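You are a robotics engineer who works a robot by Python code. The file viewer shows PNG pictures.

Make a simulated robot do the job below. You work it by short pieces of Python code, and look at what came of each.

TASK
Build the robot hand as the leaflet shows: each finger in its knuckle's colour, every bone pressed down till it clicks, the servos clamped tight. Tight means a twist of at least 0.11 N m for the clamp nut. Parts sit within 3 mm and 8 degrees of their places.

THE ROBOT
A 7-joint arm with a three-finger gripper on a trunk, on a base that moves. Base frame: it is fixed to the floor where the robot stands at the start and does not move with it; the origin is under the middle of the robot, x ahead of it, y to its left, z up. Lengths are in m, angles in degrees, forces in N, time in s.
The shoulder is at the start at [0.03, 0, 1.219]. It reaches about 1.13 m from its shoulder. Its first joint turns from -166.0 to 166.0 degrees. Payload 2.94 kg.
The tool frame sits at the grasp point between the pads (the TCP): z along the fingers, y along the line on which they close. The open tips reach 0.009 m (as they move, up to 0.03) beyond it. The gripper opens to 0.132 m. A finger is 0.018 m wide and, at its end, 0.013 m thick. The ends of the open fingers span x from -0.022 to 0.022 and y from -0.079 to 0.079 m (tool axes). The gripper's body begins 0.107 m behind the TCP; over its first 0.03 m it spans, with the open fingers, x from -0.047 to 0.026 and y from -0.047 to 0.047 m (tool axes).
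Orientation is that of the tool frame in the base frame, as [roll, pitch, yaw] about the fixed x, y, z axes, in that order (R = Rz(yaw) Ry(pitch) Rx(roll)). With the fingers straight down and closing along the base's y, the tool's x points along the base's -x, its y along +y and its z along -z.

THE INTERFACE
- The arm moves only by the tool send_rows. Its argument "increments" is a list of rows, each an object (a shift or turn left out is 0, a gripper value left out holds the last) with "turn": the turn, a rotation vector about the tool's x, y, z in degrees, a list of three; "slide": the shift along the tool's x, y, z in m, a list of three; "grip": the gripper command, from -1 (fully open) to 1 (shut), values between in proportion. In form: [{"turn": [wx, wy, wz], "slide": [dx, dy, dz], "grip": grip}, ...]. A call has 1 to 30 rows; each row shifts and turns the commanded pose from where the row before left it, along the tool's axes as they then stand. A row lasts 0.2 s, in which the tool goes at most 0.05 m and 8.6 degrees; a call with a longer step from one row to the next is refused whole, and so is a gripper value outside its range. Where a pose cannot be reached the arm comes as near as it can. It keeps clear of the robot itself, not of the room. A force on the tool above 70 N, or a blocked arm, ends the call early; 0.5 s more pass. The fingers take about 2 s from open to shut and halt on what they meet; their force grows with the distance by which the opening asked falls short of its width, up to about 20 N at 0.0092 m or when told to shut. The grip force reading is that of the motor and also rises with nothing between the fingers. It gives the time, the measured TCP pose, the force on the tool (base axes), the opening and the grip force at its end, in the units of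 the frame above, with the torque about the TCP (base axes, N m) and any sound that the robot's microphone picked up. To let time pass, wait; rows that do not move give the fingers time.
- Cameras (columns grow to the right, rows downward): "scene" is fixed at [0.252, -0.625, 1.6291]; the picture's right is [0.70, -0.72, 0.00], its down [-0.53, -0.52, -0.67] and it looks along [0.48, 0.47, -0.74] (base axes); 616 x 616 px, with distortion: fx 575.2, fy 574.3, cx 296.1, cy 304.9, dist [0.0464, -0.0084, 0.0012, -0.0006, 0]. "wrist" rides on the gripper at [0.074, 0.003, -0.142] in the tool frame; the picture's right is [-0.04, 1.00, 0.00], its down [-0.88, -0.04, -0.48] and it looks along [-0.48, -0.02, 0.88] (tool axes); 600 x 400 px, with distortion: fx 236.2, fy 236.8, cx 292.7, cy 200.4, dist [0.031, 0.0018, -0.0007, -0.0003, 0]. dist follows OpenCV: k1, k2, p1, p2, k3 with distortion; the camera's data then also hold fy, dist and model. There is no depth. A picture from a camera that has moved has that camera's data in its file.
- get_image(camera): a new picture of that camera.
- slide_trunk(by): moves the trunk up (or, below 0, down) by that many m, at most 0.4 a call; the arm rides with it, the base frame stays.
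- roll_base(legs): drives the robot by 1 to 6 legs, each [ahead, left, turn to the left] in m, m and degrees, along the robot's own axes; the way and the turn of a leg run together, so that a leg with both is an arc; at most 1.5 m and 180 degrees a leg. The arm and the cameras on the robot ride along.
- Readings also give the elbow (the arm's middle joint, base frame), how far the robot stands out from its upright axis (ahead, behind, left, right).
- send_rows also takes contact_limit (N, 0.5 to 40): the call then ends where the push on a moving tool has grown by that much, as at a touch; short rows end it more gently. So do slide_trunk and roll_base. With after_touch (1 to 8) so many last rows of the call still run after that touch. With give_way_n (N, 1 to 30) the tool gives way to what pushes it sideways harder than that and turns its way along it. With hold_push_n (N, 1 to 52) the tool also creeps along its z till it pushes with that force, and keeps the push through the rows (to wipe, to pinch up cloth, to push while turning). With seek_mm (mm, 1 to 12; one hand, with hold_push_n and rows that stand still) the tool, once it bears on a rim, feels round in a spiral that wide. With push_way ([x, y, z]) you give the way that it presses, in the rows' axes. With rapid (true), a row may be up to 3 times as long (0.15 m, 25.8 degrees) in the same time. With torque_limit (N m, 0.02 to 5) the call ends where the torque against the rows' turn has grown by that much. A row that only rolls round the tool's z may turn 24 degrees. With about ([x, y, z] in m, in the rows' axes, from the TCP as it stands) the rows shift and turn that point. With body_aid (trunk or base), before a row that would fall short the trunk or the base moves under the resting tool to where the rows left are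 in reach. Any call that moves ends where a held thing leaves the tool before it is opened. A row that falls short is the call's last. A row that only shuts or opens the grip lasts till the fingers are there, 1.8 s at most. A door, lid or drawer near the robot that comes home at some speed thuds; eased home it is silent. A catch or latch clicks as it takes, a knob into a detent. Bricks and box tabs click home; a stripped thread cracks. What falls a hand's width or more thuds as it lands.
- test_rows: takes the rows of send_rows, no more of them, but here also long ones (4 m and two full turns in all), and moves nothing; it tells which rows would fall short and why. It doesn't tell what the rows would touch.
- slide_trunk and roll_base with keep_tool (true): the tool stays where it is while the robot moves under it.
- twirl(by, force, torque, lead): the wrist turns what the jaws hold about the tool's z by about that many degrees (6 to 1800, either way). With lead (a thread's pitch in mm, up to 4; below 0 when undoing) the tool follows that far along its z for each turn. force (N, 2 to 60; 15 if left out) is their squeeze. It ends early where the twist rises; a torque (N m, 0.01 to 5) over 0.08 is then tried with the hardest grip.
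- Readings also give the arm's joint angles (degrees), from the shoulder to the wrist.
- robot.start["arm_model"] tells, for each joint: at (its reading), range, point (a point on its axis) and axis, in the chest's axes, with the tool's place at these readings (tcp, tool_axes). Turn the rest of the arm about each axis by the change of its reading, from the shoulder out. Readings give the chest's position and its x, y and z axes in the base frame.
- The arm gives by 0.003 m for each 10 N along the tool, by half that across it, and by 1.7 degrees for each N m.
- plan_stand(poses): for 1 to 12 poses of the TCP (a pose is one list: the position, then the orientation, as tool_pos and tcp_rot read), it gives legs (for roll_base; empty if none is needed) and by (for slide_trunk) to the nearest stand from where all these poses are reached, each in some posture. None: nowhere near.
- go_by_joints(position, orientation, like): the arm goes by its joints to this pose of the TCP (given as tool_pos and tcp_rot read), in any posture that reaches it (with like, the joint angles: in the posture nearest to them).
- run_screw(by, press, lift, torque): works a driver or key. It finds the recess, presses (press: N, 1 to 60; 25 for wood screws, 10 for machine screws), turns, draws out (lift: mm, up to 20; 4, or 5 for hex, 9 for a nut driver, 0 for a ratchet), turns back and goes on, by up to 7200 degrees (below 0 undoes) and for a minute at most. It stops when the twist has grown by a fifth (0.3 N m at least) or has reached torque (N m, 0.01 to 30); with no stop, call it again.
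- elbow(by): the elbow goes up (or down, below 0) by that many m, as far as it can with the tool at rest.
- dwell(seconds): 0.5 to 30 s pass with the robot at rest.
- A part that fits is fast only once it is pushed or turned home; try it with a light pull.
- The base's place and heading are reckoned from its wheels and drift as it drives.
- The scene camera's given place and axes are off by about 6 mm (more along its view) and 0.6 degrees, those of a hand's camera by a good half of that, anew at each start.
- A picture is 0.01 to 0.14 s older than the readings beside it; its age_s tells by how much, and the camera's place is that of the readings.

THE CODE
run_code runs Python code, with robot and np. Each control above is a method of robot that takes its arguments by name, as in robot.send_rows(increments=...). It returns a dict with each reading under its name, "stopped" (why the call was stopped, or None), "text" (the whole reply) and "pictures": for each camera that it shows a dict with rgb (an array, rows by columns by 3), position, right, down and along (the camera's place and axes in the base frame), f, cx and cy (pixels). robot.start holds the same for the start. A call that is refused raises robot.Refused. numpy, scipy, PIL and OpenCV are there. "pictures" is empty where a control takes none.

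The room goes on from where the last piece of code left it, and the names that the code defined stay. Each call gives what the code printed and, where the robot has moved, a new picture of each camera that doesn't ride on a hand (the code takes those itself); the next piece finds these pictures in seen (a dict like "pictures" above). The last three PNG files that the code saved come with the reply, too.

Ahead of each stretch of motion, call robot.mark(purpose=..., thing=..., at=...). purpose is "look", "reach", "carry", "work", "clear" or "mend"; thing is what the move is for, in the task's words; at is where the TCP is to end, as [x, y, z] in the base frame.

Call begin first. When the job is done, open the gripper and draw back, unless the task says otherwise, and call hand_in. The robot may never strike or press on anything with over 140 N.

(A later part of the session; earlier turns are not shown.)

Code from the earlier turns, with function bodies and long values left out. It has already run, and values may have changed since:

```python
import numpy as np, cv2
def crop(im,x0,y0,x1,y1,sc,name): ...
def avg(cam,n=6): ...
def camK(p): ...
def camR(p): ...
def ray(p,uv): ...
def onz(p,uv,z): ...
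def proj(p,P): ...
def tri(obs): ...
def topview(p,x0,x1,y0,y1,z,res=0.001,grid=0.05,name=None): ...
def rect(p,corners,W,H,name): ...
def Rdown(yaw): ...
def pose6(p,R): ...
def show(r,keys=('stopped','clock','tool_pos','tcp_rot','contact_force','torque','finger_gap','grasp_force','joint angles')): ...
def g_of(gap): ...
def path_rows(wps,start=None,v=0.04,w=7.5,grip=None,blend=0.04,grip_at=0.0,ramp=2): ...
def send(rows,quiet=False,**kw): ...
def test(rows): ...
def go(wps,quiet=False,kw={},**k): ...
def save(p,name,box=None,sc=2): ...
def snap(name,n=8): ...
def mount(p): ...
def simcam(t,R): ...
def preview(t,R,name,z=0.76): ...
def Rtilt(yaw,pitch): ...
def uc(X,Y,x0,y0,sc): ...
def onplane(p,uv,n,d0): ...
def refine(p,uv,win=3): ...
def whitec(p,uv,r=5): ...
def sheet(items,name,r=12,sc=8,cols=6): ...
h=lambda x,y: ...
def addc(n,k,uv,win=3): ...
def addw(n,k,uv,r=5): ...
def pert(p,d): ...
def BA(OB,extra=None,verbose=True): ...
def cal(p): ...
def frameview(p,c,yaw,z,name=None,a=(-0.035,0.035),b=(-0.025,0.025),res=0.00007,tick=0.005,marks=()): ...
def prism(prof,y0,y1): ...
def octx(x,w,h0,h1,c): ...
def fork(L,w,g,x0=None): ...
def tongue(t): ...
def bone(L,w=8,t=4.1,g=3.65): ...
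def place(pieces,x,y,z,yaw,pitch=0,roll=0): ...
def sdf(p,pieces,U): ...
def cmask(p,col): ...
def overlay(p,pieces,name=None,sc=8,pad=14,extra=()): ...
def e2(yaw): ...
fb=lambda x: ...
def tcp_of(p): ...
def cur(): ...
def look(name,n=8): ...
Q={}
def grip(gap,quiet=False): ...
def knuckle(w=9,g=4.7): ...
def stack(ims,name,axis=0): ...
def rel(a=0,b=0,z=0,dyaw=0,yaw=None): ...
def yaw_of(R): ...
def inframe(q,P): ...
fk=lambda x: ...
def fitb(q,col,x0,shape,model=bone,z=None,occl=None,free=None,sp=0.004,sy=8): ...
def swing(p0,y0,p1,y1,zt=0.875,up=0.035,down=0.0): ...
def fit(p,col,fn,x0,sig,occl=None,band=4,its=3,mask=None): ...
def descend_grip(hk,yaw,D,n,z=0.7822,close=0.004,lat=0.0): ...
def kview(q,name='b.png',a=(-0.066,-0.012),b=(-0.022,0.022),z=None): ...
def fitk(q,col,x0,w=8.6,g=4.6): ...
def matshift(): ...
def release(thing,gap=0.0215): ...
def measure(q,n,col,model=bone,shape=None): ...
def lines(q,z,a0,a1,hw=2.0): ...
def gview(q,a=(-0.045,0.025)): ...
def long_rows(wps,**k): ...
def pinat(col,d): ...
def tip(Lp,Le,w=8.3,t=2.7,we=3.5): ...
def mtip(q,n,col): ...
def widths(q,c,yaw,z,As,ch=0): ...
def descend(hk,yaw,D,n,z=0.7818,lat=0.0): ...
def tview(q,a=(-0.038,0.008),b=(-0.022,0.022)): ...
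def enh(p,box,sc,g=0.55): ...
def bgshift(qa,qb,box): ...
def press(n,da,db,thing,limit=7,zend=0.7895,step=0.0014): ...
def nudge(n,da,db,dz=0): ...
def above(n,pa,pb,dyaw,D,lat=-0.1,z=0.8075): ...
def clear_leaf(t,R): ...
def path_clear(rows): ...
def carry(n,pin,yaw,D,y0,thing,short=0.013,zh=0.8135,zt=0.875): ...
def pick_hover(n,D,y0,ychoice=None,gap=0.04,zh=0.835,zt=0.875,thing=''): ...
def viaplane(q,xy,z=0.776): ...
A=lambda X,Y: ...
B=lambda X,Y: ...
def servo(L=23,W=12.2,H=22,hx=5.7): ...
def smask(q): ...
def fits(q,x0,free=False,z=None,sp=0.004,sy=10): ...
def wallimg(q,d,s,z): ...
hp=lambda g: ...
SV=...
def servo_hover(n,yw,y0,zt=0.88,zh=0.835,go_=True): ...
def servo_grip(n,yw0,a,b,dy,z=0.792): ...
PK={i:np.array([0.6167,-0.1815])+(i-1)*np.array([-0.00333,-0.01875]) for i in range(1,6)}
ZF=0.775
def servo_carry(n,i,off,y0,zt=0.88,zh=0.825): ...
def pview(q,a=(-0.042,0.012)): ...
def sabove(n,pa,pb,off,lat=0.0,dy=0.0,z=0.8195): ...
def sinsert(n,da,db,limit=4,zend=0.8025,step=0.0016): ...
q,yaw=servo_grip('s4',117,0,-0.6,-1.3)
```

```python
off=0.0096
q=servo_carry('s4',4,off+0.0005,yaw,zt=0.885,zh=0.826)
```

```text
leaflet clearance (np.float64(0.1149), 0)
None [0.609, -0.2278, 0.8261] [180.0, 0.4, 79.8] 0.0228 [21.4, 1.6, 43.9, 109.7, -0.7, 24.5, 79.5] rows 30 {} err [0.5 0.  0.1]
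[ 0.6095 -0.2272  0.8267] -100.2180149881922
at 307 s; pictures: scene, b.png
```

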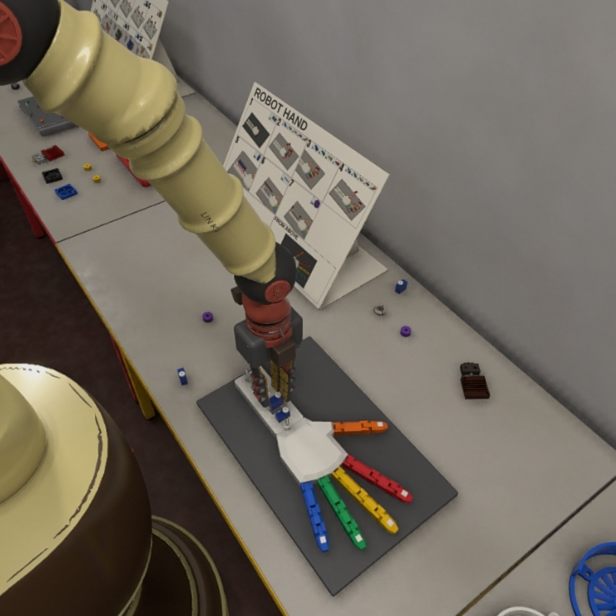

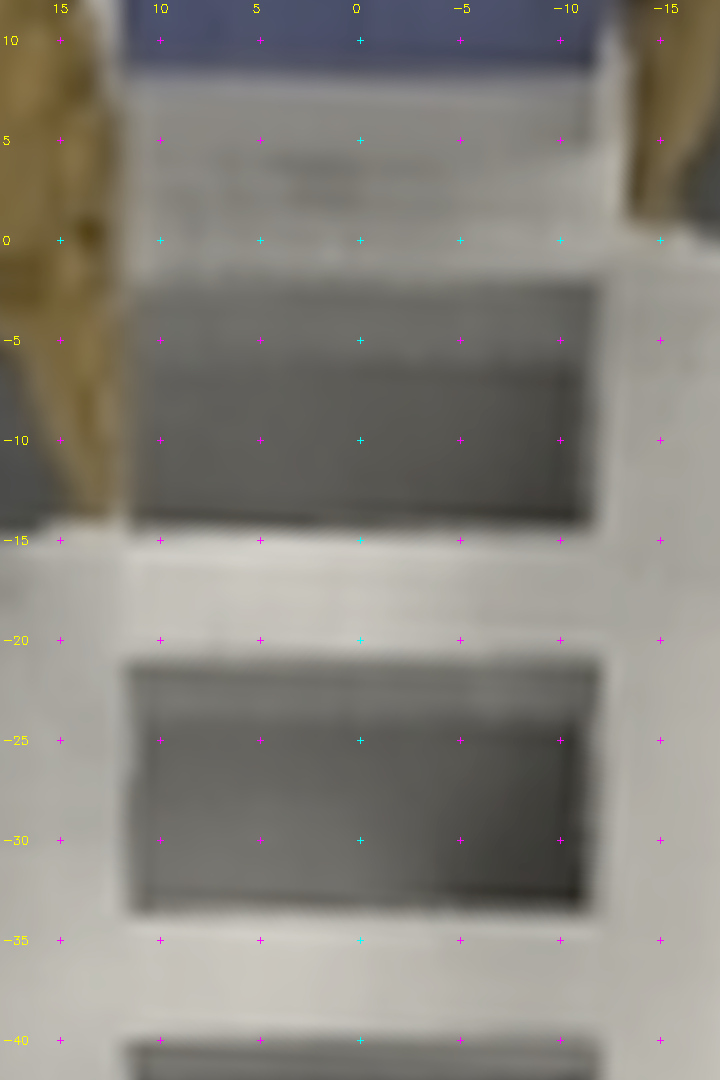

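```python
q=sabove('s4',10.5,-0.1,off,lat=-0.1)
```

```text
None [0.6081, -0.2276, 0.8202] [179.9, 0.0, 79.9] [-0.2, 0.2, -0.6]
err [-0.4 -0.4  0. ]
[ 0.6089 -0.2285  0.8195] -100.12926520554012
at 308 s; pictures: scene, b.png
```

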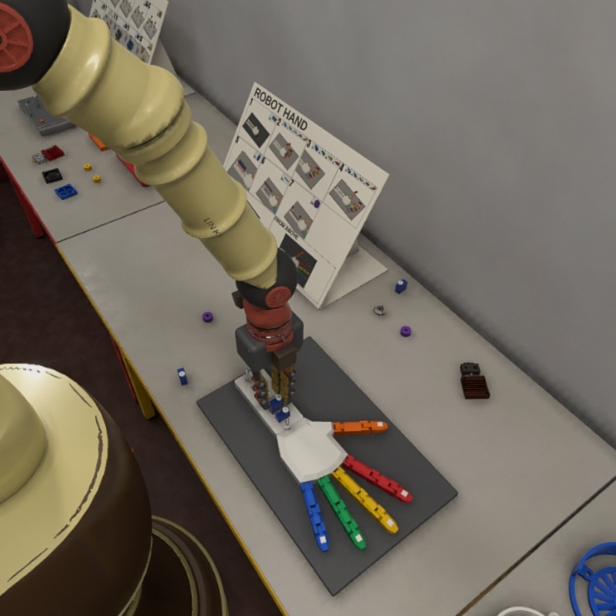

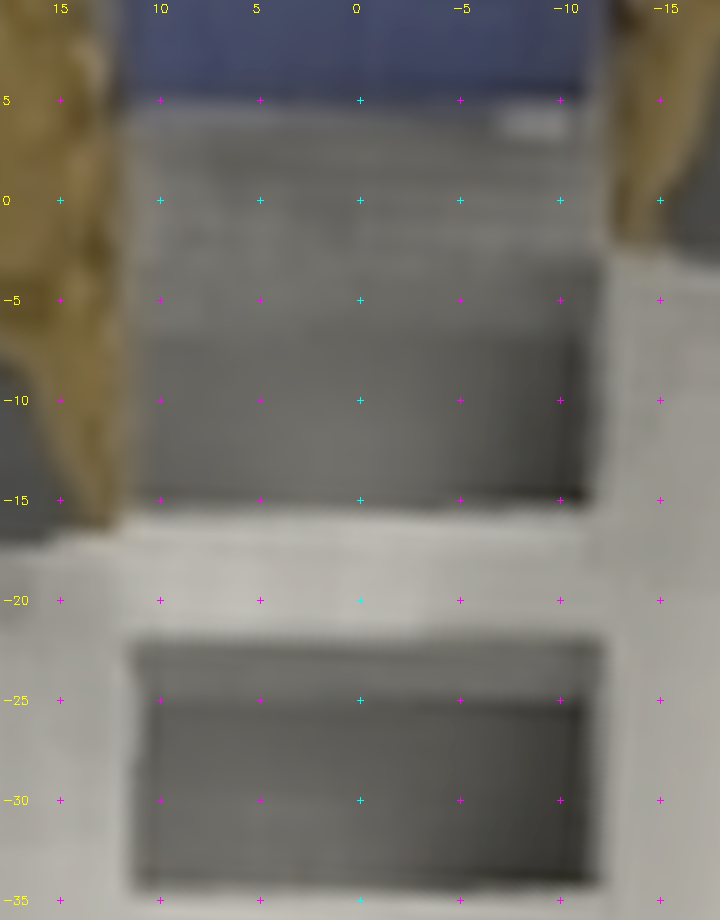

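```python
q=sinsert('s4',0.05,-0.15,zend=0.8035)
```

```text
stopped in row 5:  [0.6088, -0.2289, 0.8179] [179.9, 0.0, 79.9] [0.5, 1.3, 0.4] [0.0, -0.01, -0.03] 0.0228 []
[ 0.6091 -0.2287  0.8179] -100.16193904033086
at 309 s; pictures: scene, b.png
```

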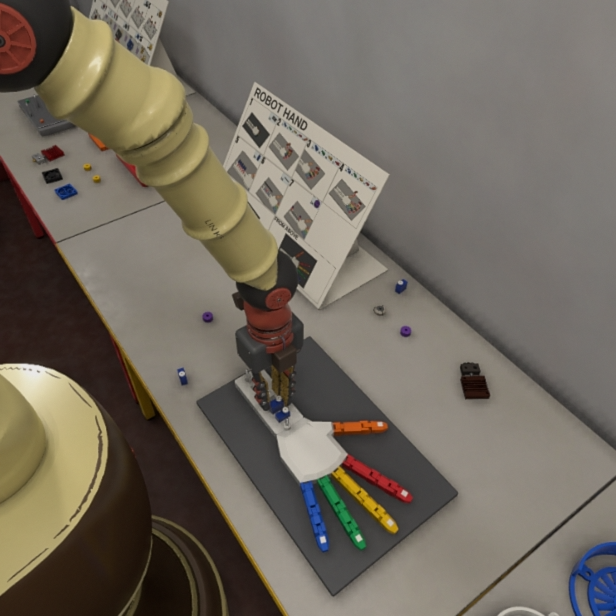

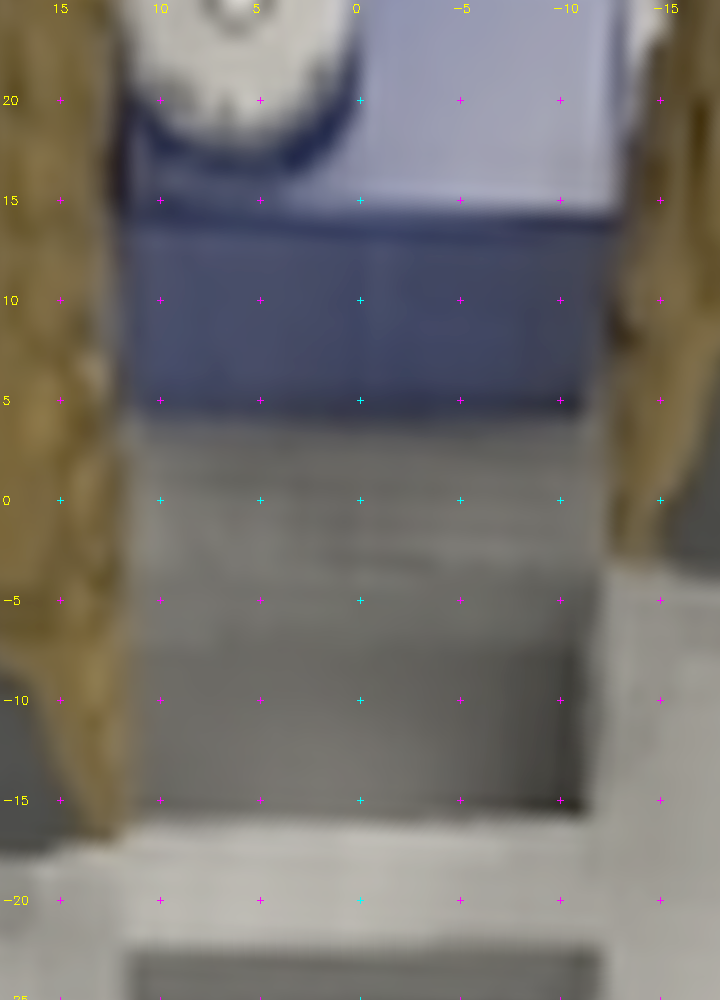

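```python
t,R=cur(); robot.mark(purpose='mend',thing='servo',at=[float(t[0]),float(t[1]),0.8075])
qa=q; q=nudge('s4',-0.8,0.0,-0.5); print(bgshift(qa,q,(265,90,315,140))); pview(q,a=(-0.036,0.010))
```

```text
[0.6088, -0.2288, 0.8171] [179.9, 0.0, 79.9] [0.1, -0.6, 0.1]
[-0.2   1.57]
[ 0.6094 -0.2287  0.8172] -100.12612398312848
at 310 s; pictures: scene, b.png
```

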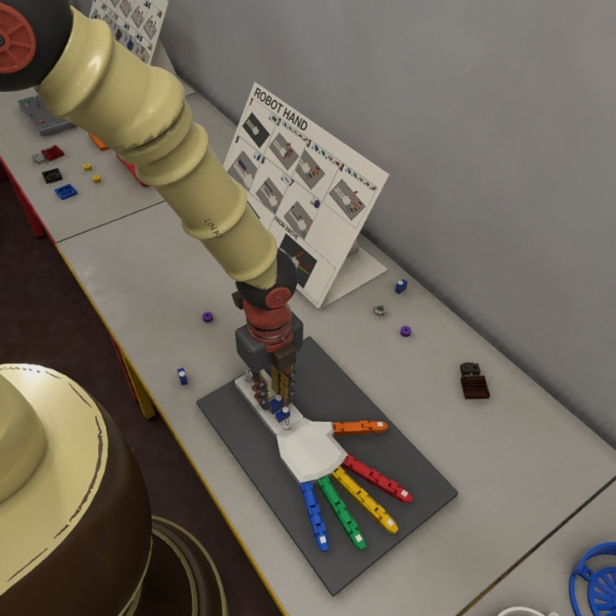

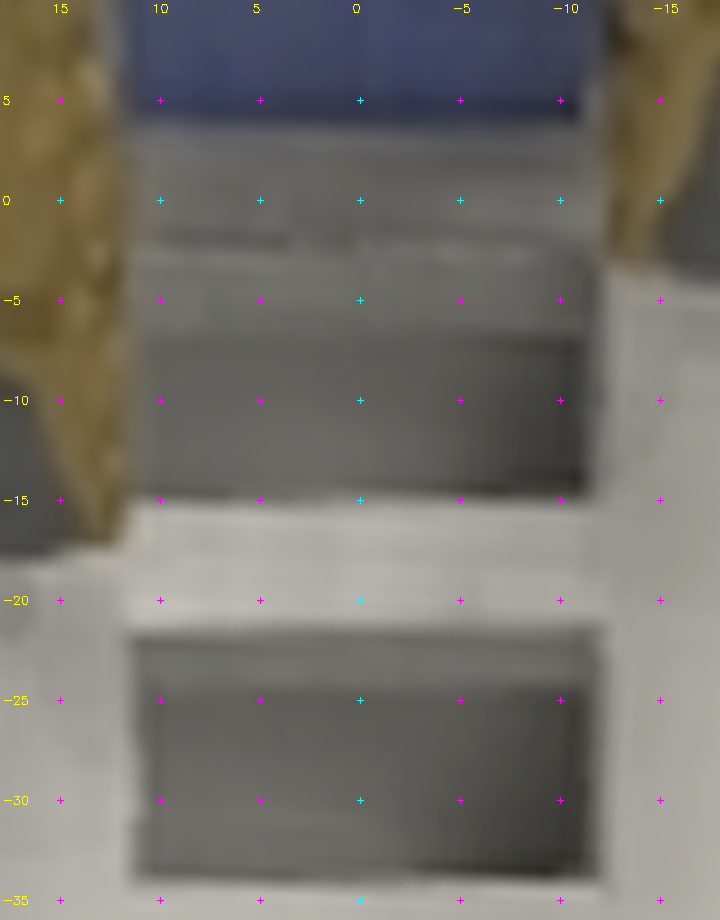

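```python
q=sinsert('s4',0.4,0.0,zend=0.8035,limit=3.5,step=0.0014)
```

```text
stopped in row 11: [0.6096, -0.2279, 0.8076] [180.0, 0.1, 80.0] [-0.3, -2.4, 1.4] [-0.08, 0.06, 0.0] 0.0228 []
[ 0.6095 -0.228   0.8076] -100.04749087842677
at 313 s; pictures: scene, b.png
```

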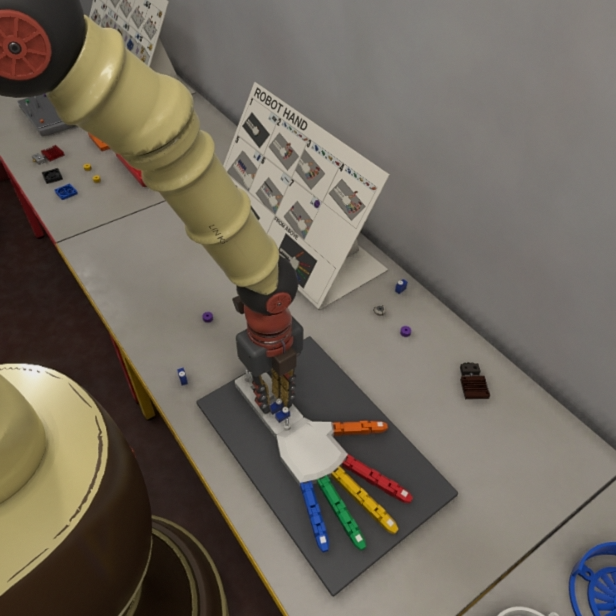

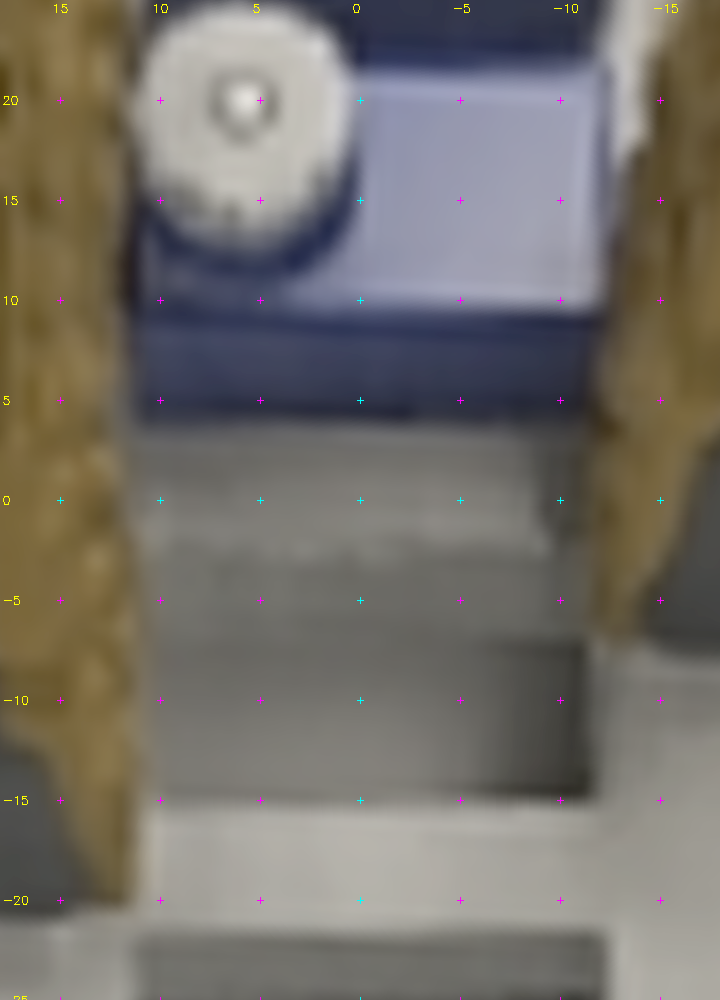

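```python
release('servo',0.029)
q=servo_hover('s1',-104,-100.1,zt=0.865)
```

```text
released 0.029 [0.3, -0.2, -0.9] [0.6076, -0.2273, 0.8065]
leaflet clearance (np.float64(0.1167), 6)
None [0.7037, -0.0901, 0.8354] [180.0, -0.1, 76.2] [1.8, 8.1, 40.5, 101.2, 0.3, 29.8, 101.9] rows 7 {} err [ 2.2 -0.3  0.4]
at 316 s; pictures: scene, b.png
```

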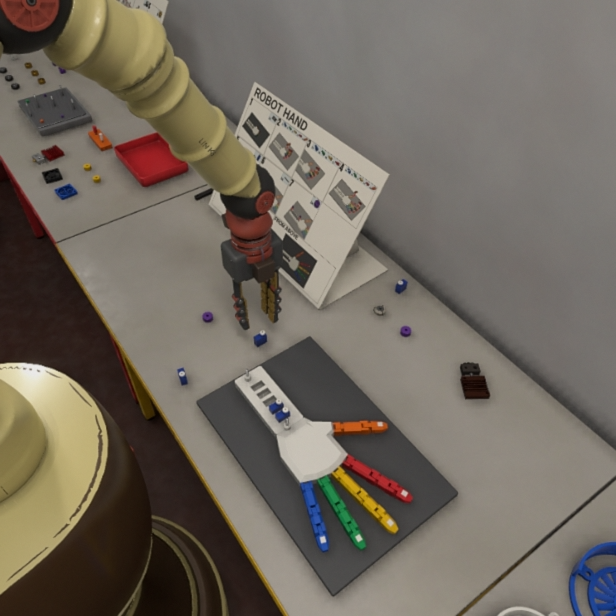

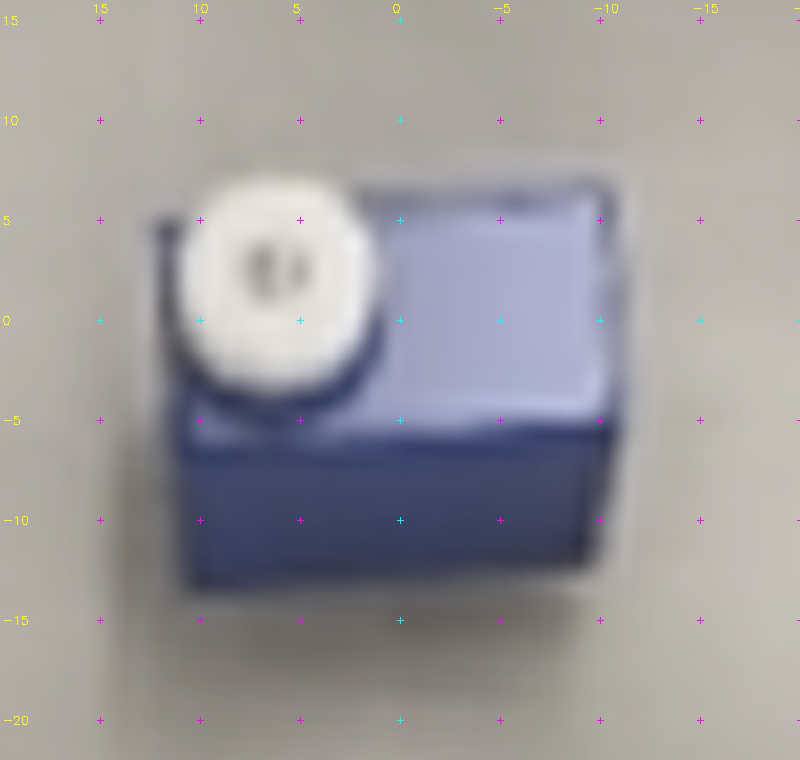

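```python
q,yaw=servo_grip('s1',-104,0.3,0.55,3.2)
```

```text
{'stopped': None, 'clock': 318.6, 'tool_pos': [0.7003, -0.0898, 0.7935], 'tcp_rot': [-179.8, 0.1, 79.4], 'contact_force': [0.1, -1.0, 1.0], 'torque': [0.0, -0.03, -0.01], 'finger_gap': 0.0233, 'grasp_force': 19.8, 'joint angles': [1.6, 12.1, 42.8, 99.5, -0.1, 25.6, 99.2]}
  | mean force: [0.17, -0.05, 0.09] | joints allow a turn about the tool's z of: [70.0, -270.0]
[-1.  -0.3  0.7]
at 319 s; pictures: scene, b.png
```

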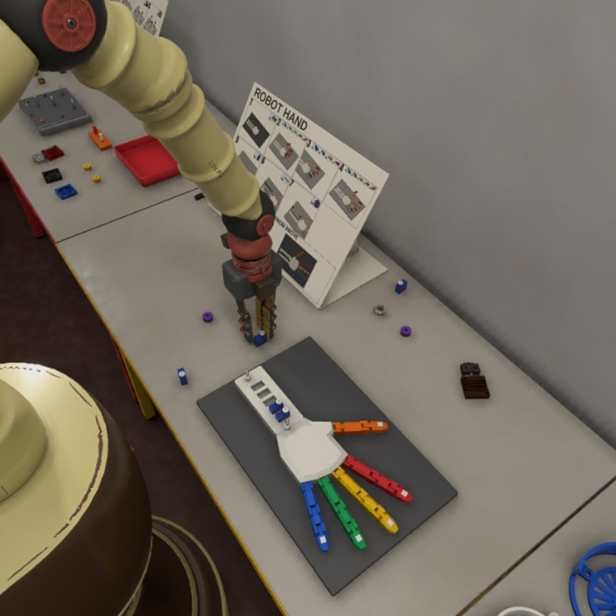

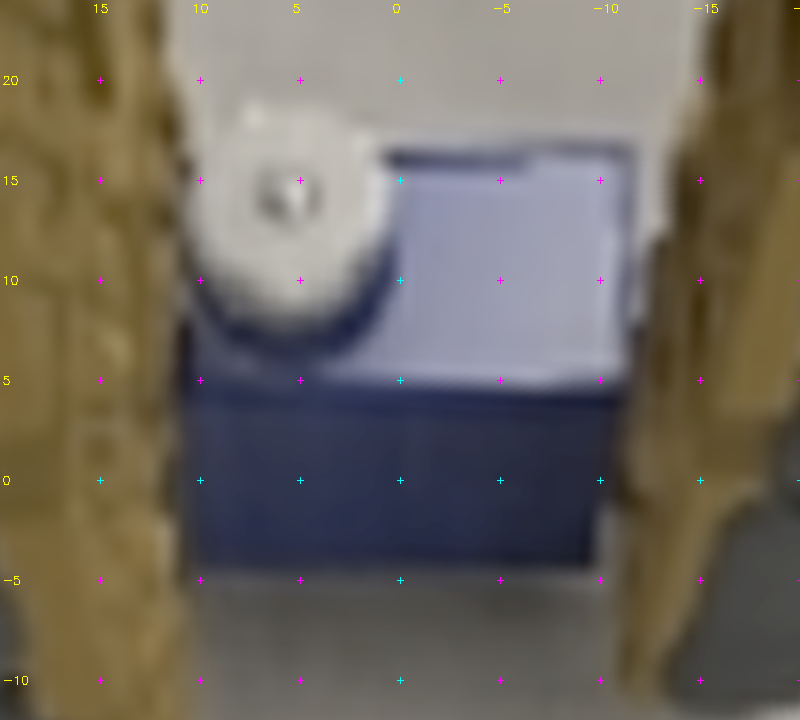

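```python
off=0.0103
q=servo_carry('s1',3,off+0.0005,yaw,zt=0.875,zh=0.827)
```

```text
leaflet clearance (np.float64(0.1087), 0)
None [0.6111, -0.2091, 0.8267] [180.0, -0.3, 79.9] 0.0233 [19.3, 1.4, 43.9, 110.3, 1.0, 24.2, 79.9] rows 8 {} err [-0.8 -0.7 -0.3]
[ 0.6116 -0.2092  0.827 ] -100.10563427666192
at 321 s; pictures: scene, b.png
```

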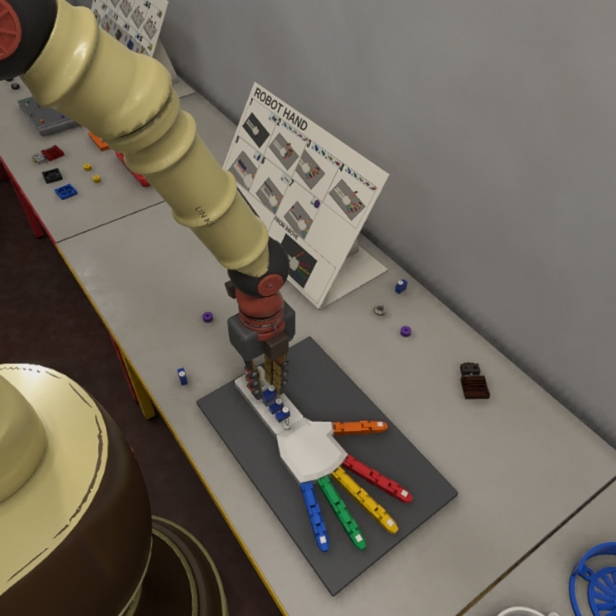

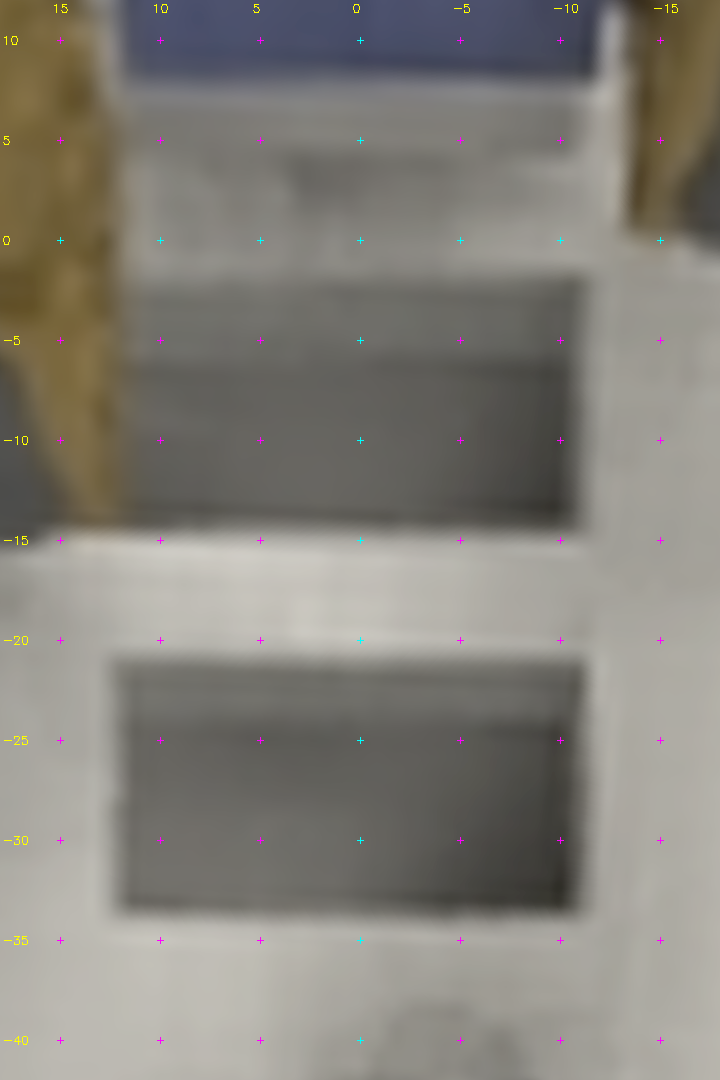

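```python
q=sabove('s1',10.6,0.5,off+0.0001,lat=-0.1,z=0.820)
```

```text
None [0.6111, -0.2081, 0.8198] [179.6, 0.0, 79.9] [-0.6, -0.7, 0.8]
err [-0.5  1.  -0.2]
[ 0.6117 -0.2084  0.8198] -100.18146740022709
at 323 s; pictures: scene, b.png
```

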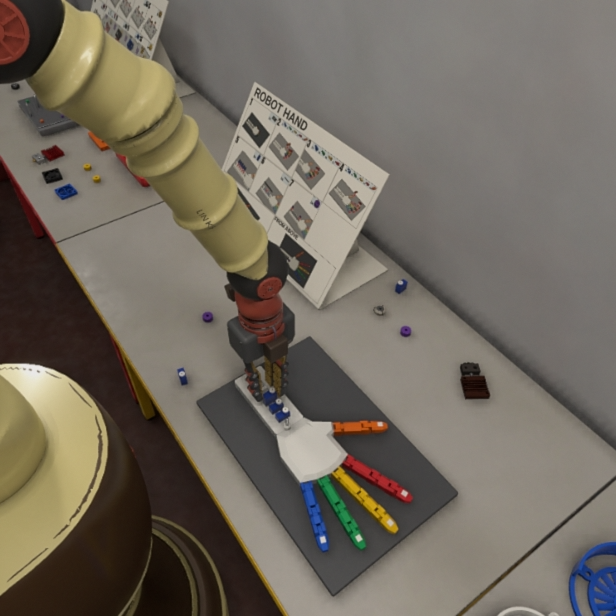

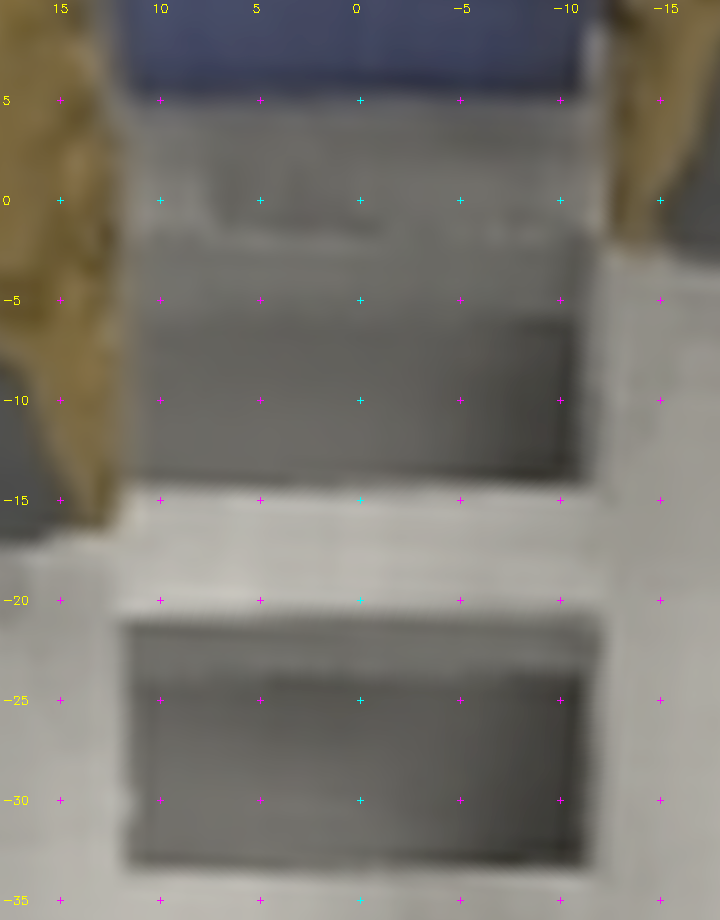

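```python
q=sinsert('s1',0.35,-0.1,zend=0.804,limit=3.5,step=0.0014)
```

```text
stopped in row 12: [0.6114, -0.2085, 0.8088] [179.7, 0.1, 79.9] [-0.6, -2.2, 1.6] [-0.1, 0.04, 0.01] 0.0233 []
[ 0.6121 -0.2085  0.8085] -100.14631436232766
at 326 s; pictures: scene, b.png
```

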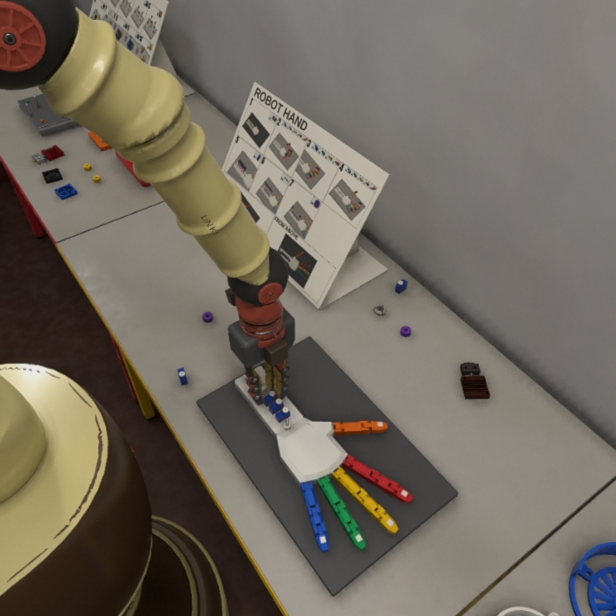

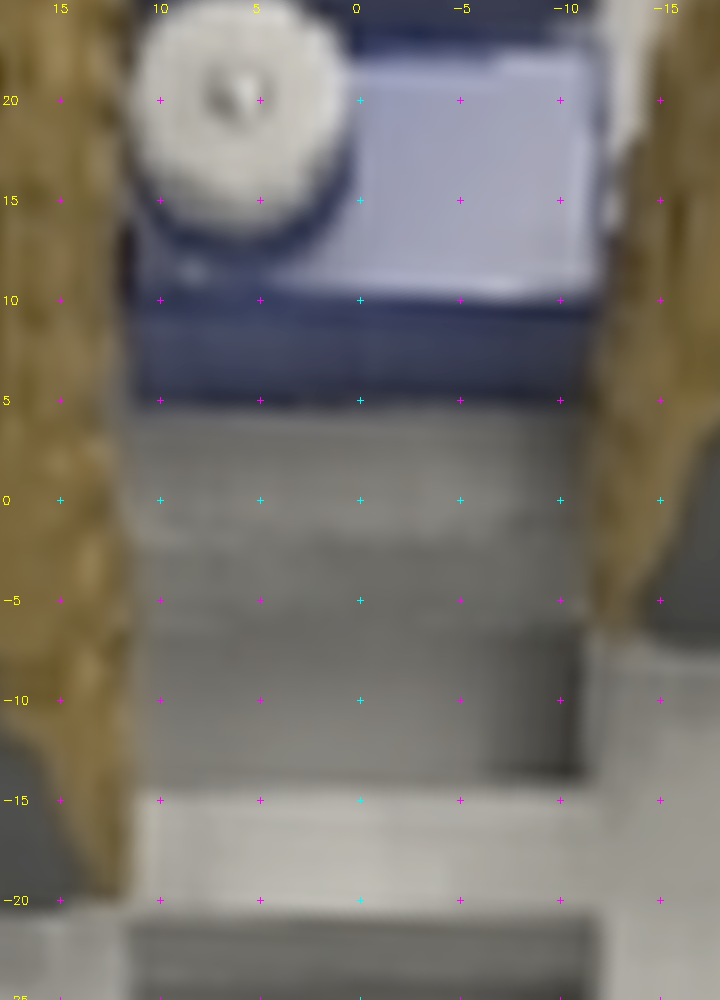

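```python
release('servo',0.029)
q=servo_hover('s2',160,-100.1,zt=0.88)
```

```text
released 0.029 [0.5, 0.3, 0.1] [0.6127, -0.2081, 0.8078]
leaflet clearance (np.float64(0.2023), 0)
None [0.5512, -0.0648, 0.8372] [180.0, -0.1, -19.8] [-2.1, -7.9, 45.2, 122.2, -0.3, 20.4, -157.7] rows 30 {'rapid': True} err [-1.5  0.2  2.2]
at 333 s; pictures: scene, b.png
```

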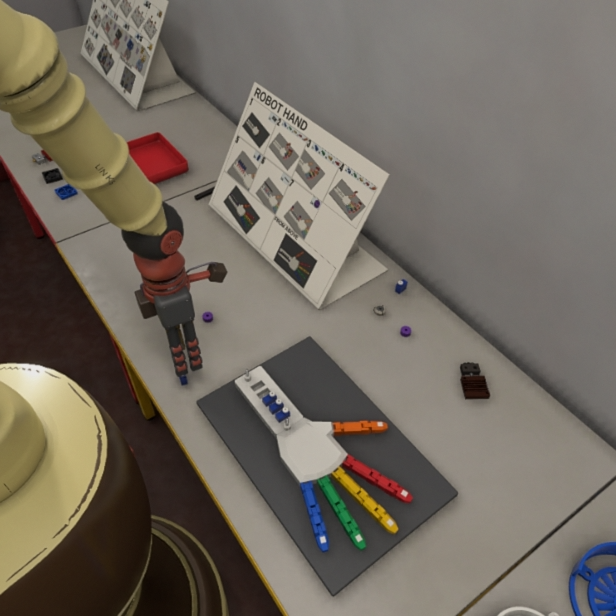

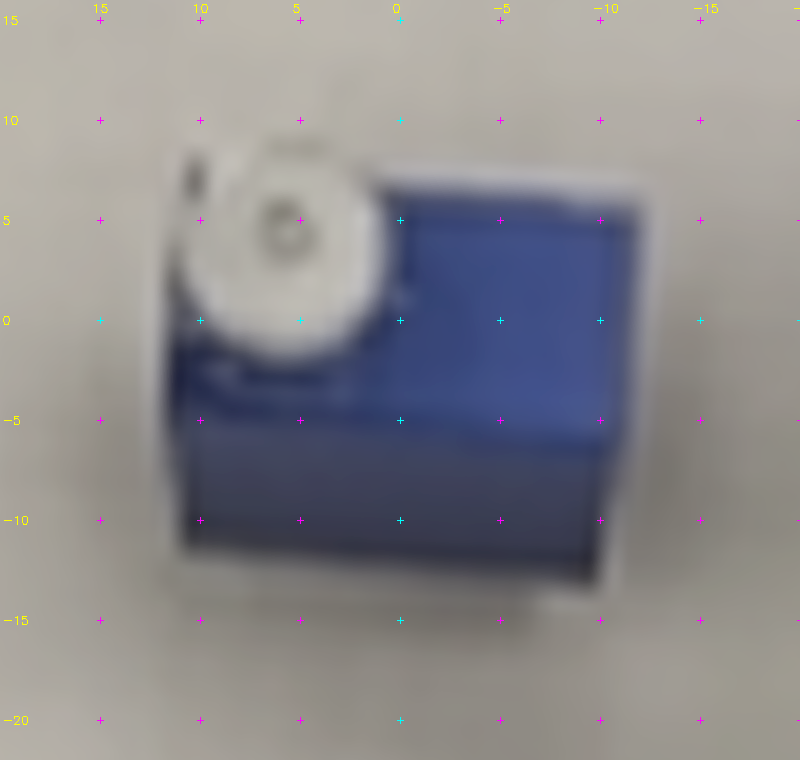

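```python
q,yaw=servo_grip('s2',160,0.7,-0.15,-4.2)
```

```text
{'stopped': None, 'clock': 336.1, 'tool_pos': [0.5518, -0.0662, 0.7913], 'tcp_rot': [179.8, 0.2, -24.4], 'contact_force': [0.2, 0.1, 0.8], 'torque': [0.01, 0.03, 0.02], 'finger_gap': 0.023, 'grasp_force': 20.0, 'joint angles': [-1.9, -2.7, 49.3, 119.1, -0.2, 14.5, -153.5]}
  | mean force: [-0.09, 0.07, -0.13] | joints allow a turn about the tool's z of: [320.0, -10.0]
[ 0.2 -1.7 -0.6]
at 336 s; pictures: scene, b.png
```

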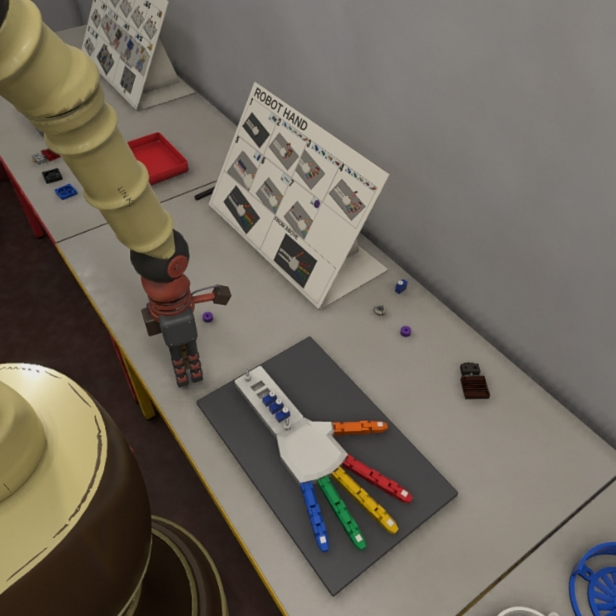

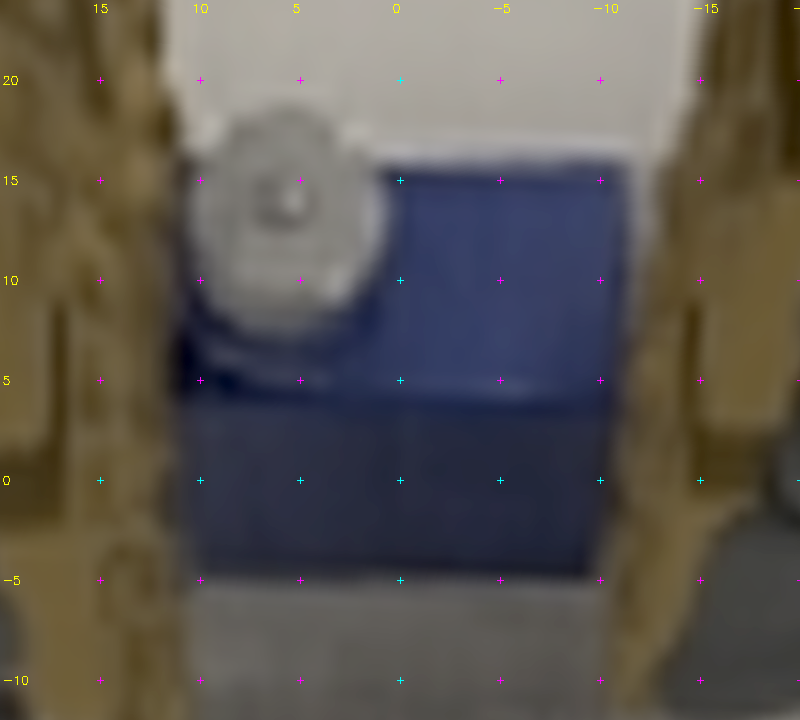

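```python
off=0.0100
q=servo_carry('s2',2,off+0.0004,yaw,zt=0.885,zh=0.826)
```

```text
leaflet clearance (np.float64(0.1961), 29)
None [0.6145, -0.1864, 0.825] [180.0, 0.1, 79.9] 0.023 [16.0, 2.2, 42.5, 111.7, -0.1, 23.5, 84.2] rows 30 {'rapid': True} err [-0.7  3.6 -1. ]
[ 0.6143 -0.1868  0.8252] -100.12711640086806
at 343 s; pictures: scene, b.png
```

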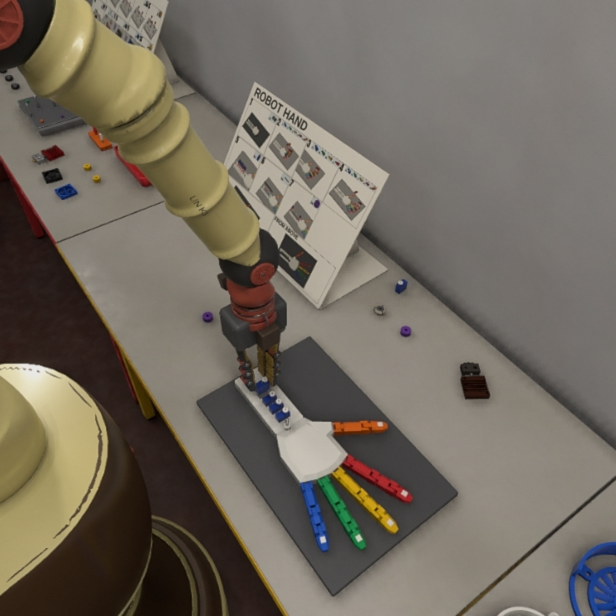

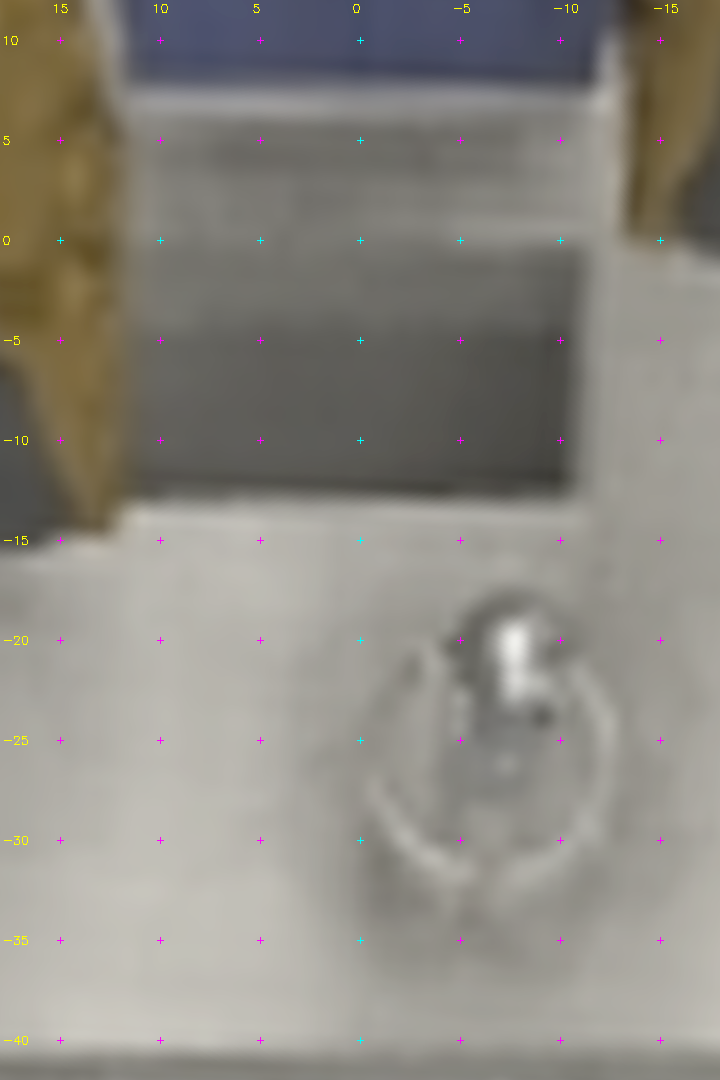

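```python
print(cur()); print(PK); print(SV); print(off)
```

```text
(array([ 0.6143, -0.1868,  0.8252]), Rotation.from_matrix(array([[ 0.1758,  0.9844, -0.0015],
                            [ 0.9844, -0.1758, -0.0012],
                            [-0.0015, -0.0013, -1.    ]])))
{1: array([ 0.6167, -0.1815]), 2: array([ 0.6134, -0.2002]), 3: array([ 0.61 , -0.219]), 4: array([ 0.6067, -0.2377]), 5: array([ 0.6034, -0.2565])}
{'s1': (0.699, -0.0998, -17), 's2': (0.543, -0.0615, -110), 's3': (0.7626, -0.4829, -149.5), 's4': (0.8397, -0.284, -153), 's5': (0.9965, -0.2105, 175)}
0.01
at 343 s; pictures: none, as the robot has not moved
```

```python
pview(Q['s2_k'])
```

```text
[ 0.6143 -0.1868  0.8252] -100.12711640086806
at 343 s; pictures: b.png
```

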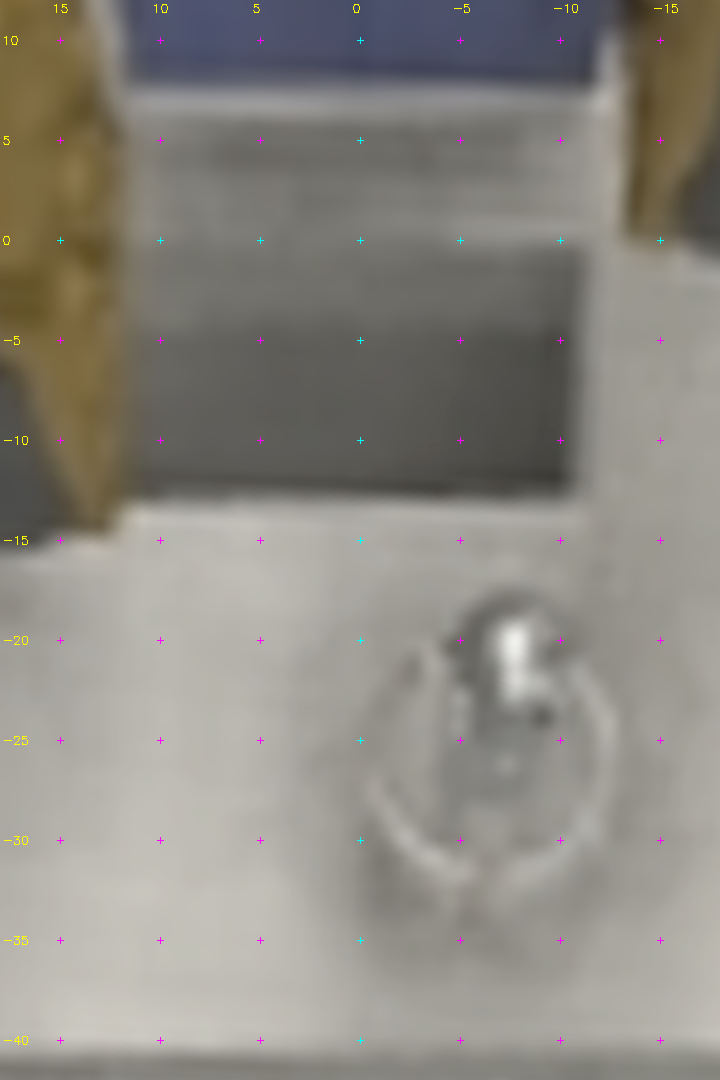

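```python
q=sabove('s2',12.3,0.6,off+0.0001,lat=-0.1,z=0.8195)
```

```text
None [0.615, -0.19, 0.8198] [179.8, -0.2, 80.1] [0.3, -0.4, 0.4]
err [ 1.3 -1.   0.2]
[ 0.6158 -0.1901  0.8197] -99.98787276070829
at 344 s; pictures: scene, b.png
```

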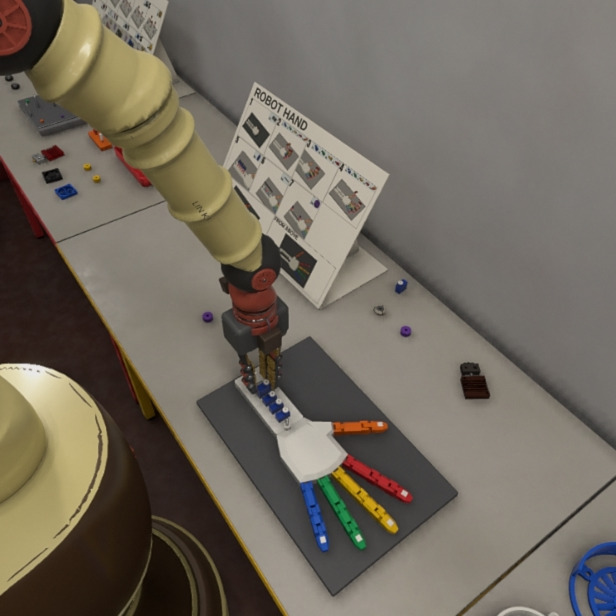

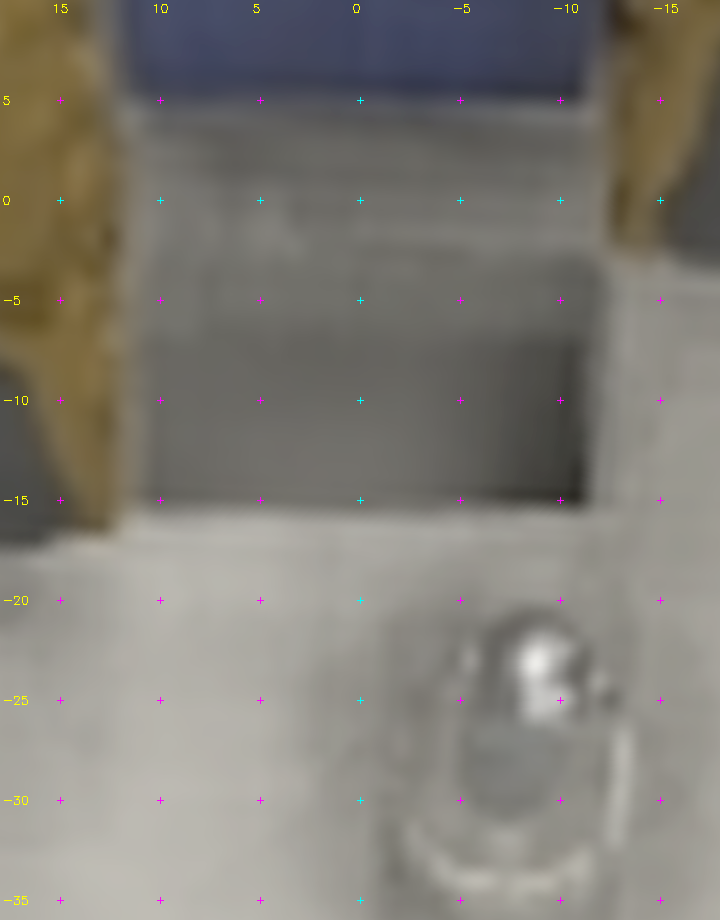

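```python
print([k for k in Q if k[0]=='s'])
def prof(q,a,b,axis):
    t,R=q['tcp']; y=yaw_of(R); res=0.00005
    A,B=np.meshgrid(np.arange(a[0],a[1],res),np.arange(b[0],b[1],res),indexing='ij')
    e=e2(y);l=e2(y+90)
    P=np.stack([t[0]+A*e[0]+B*l[0],t[1]+A*e[1]+B*l[1],np.full_like(A,ZF)],-1)
    uv=proj(q,P).astype(np.float32); o=cv2.remap(q['rgb'],uv[...,0],uv[...,1],cv2.INTER_CUBIC).astype(float)
    return ((A[:,0],o.mean(1)) if axis==0 else (B[0],o.mean(0)))
def edge(x,v,sign):
    from scipy.ndimage import gaussian_filter1d
    g=gaussian_filter1d(v,6,order=1)*sign; return round(x[np.argmax(g)]*1000,2)
for k in [k for k in Q if k[0]=='s' and k[-2:] in('_a','_n','_k')]:
    q_=Q[k]
    x,o=prof(q_,(-0.02,-0.010),(-0.008,0.006),0); e1=edge(x,o.mean(1),-1)
    x,o=prof(q_,(0.001,0.010),(-0.008,0.006),0); e2_=edge(x,o[:,0],-1)
    x,o=prof(q_,(-0.014,-0.009),(-0.0145,-0.008),1); e3=edge(x,o.mean(1),-1)
    x,o=prof(q_,(0.006,0.008),(-0.0145,-0.008),1); e4=edge(x,o[:,2]-o[:,0],1)
    x,o=prof(q_,(0.006,0.008),(0.008,0.0145),1); e5=edge(x,o[:,2]-o[:,0],-1)
    print(k,np.round(q_['tcp'][0],4),'nextpocket near',e1,'servo edge',e2_,'pocket -b',e3,'servo b',e4,e5)
```

```text
['s3_h', 's3_c', 's3_k', 's3_a', 's3_p', 's4_h', 's4_c', 's4_k', 's4_a', 's4_p', 's4_n', 's1_h', 's1_c', 's1_k', 's1_a', 's1_p', 's2_h', 's2_c', 's2_k', 's2_a']
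s3_k [ 0.6054 -0.2461  0.8249] nextpocket near -14.4 servo edge 6.5 pocket -b -11.6 servo b -13.0 12.35
s3_a [ 0.6051 -0.2482  0.8187] nextpocket near -17.25 servo edge 1.7 pocket -b -11.4 servo b -12.65 12.15
s4_k [ 0.6095 -0.2272  0.8267] nextpocket near -14.65 servo edge 8.1 pocket -b -11.85 servo b -13.25 12.5
s4_a [ 0.6089 -0.2285  0.8195] nextpocket near -15.7 servo edge 4.75 pocket -b -12.0 servo b -12.5 12.35
s4_n [ 0.6094 -0.2287  0.8172] nextpocket near -15.15 servo edge 3.6 pocket -b -11.8 servo b -12.5 12.25
s1_k [ 0.6116 -0.2092  0.827 ] nextpocket near -14.65 servo edge 8.05 pocket -b -11.05 servo b -13.2 12.6
s1_a [ 0.6117 -0.2084  0.8198] nextpocket near -14.5 servo edge 5.1 pocket -b -11.15 servo b -12.3 12.55
s2_k [ 0.6143 -0.1868  0.8252] nextpocket near -13.05 servo edge 7.7 pocket -b -10.7 servo b -13.1 12.45
s2_a [ 0.6158 -0.1901  0.8197] nextpocket near -15.65 servo edge 5.1 pocket -b -11.5 servo b -12.4 12.45
at 344 s; pictures: none, as the robot has not moved
```

```python
q=sinsert('s2',-0.65,0.35,zend=0.8035,limit=3.5,step=0.0014)
```

```text
stopped in row 5:  [0.6151, -0.1898, 0.8166] [179.8, -0.2, 80.1] [0.4, -0.2, 0.8] [-0.01, 0.03, 0.0] 0.023 []
[ 0.6153 -0.1901  0.8169] -100.04610991151384
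at 346 s; pictures: scene, b.png
```

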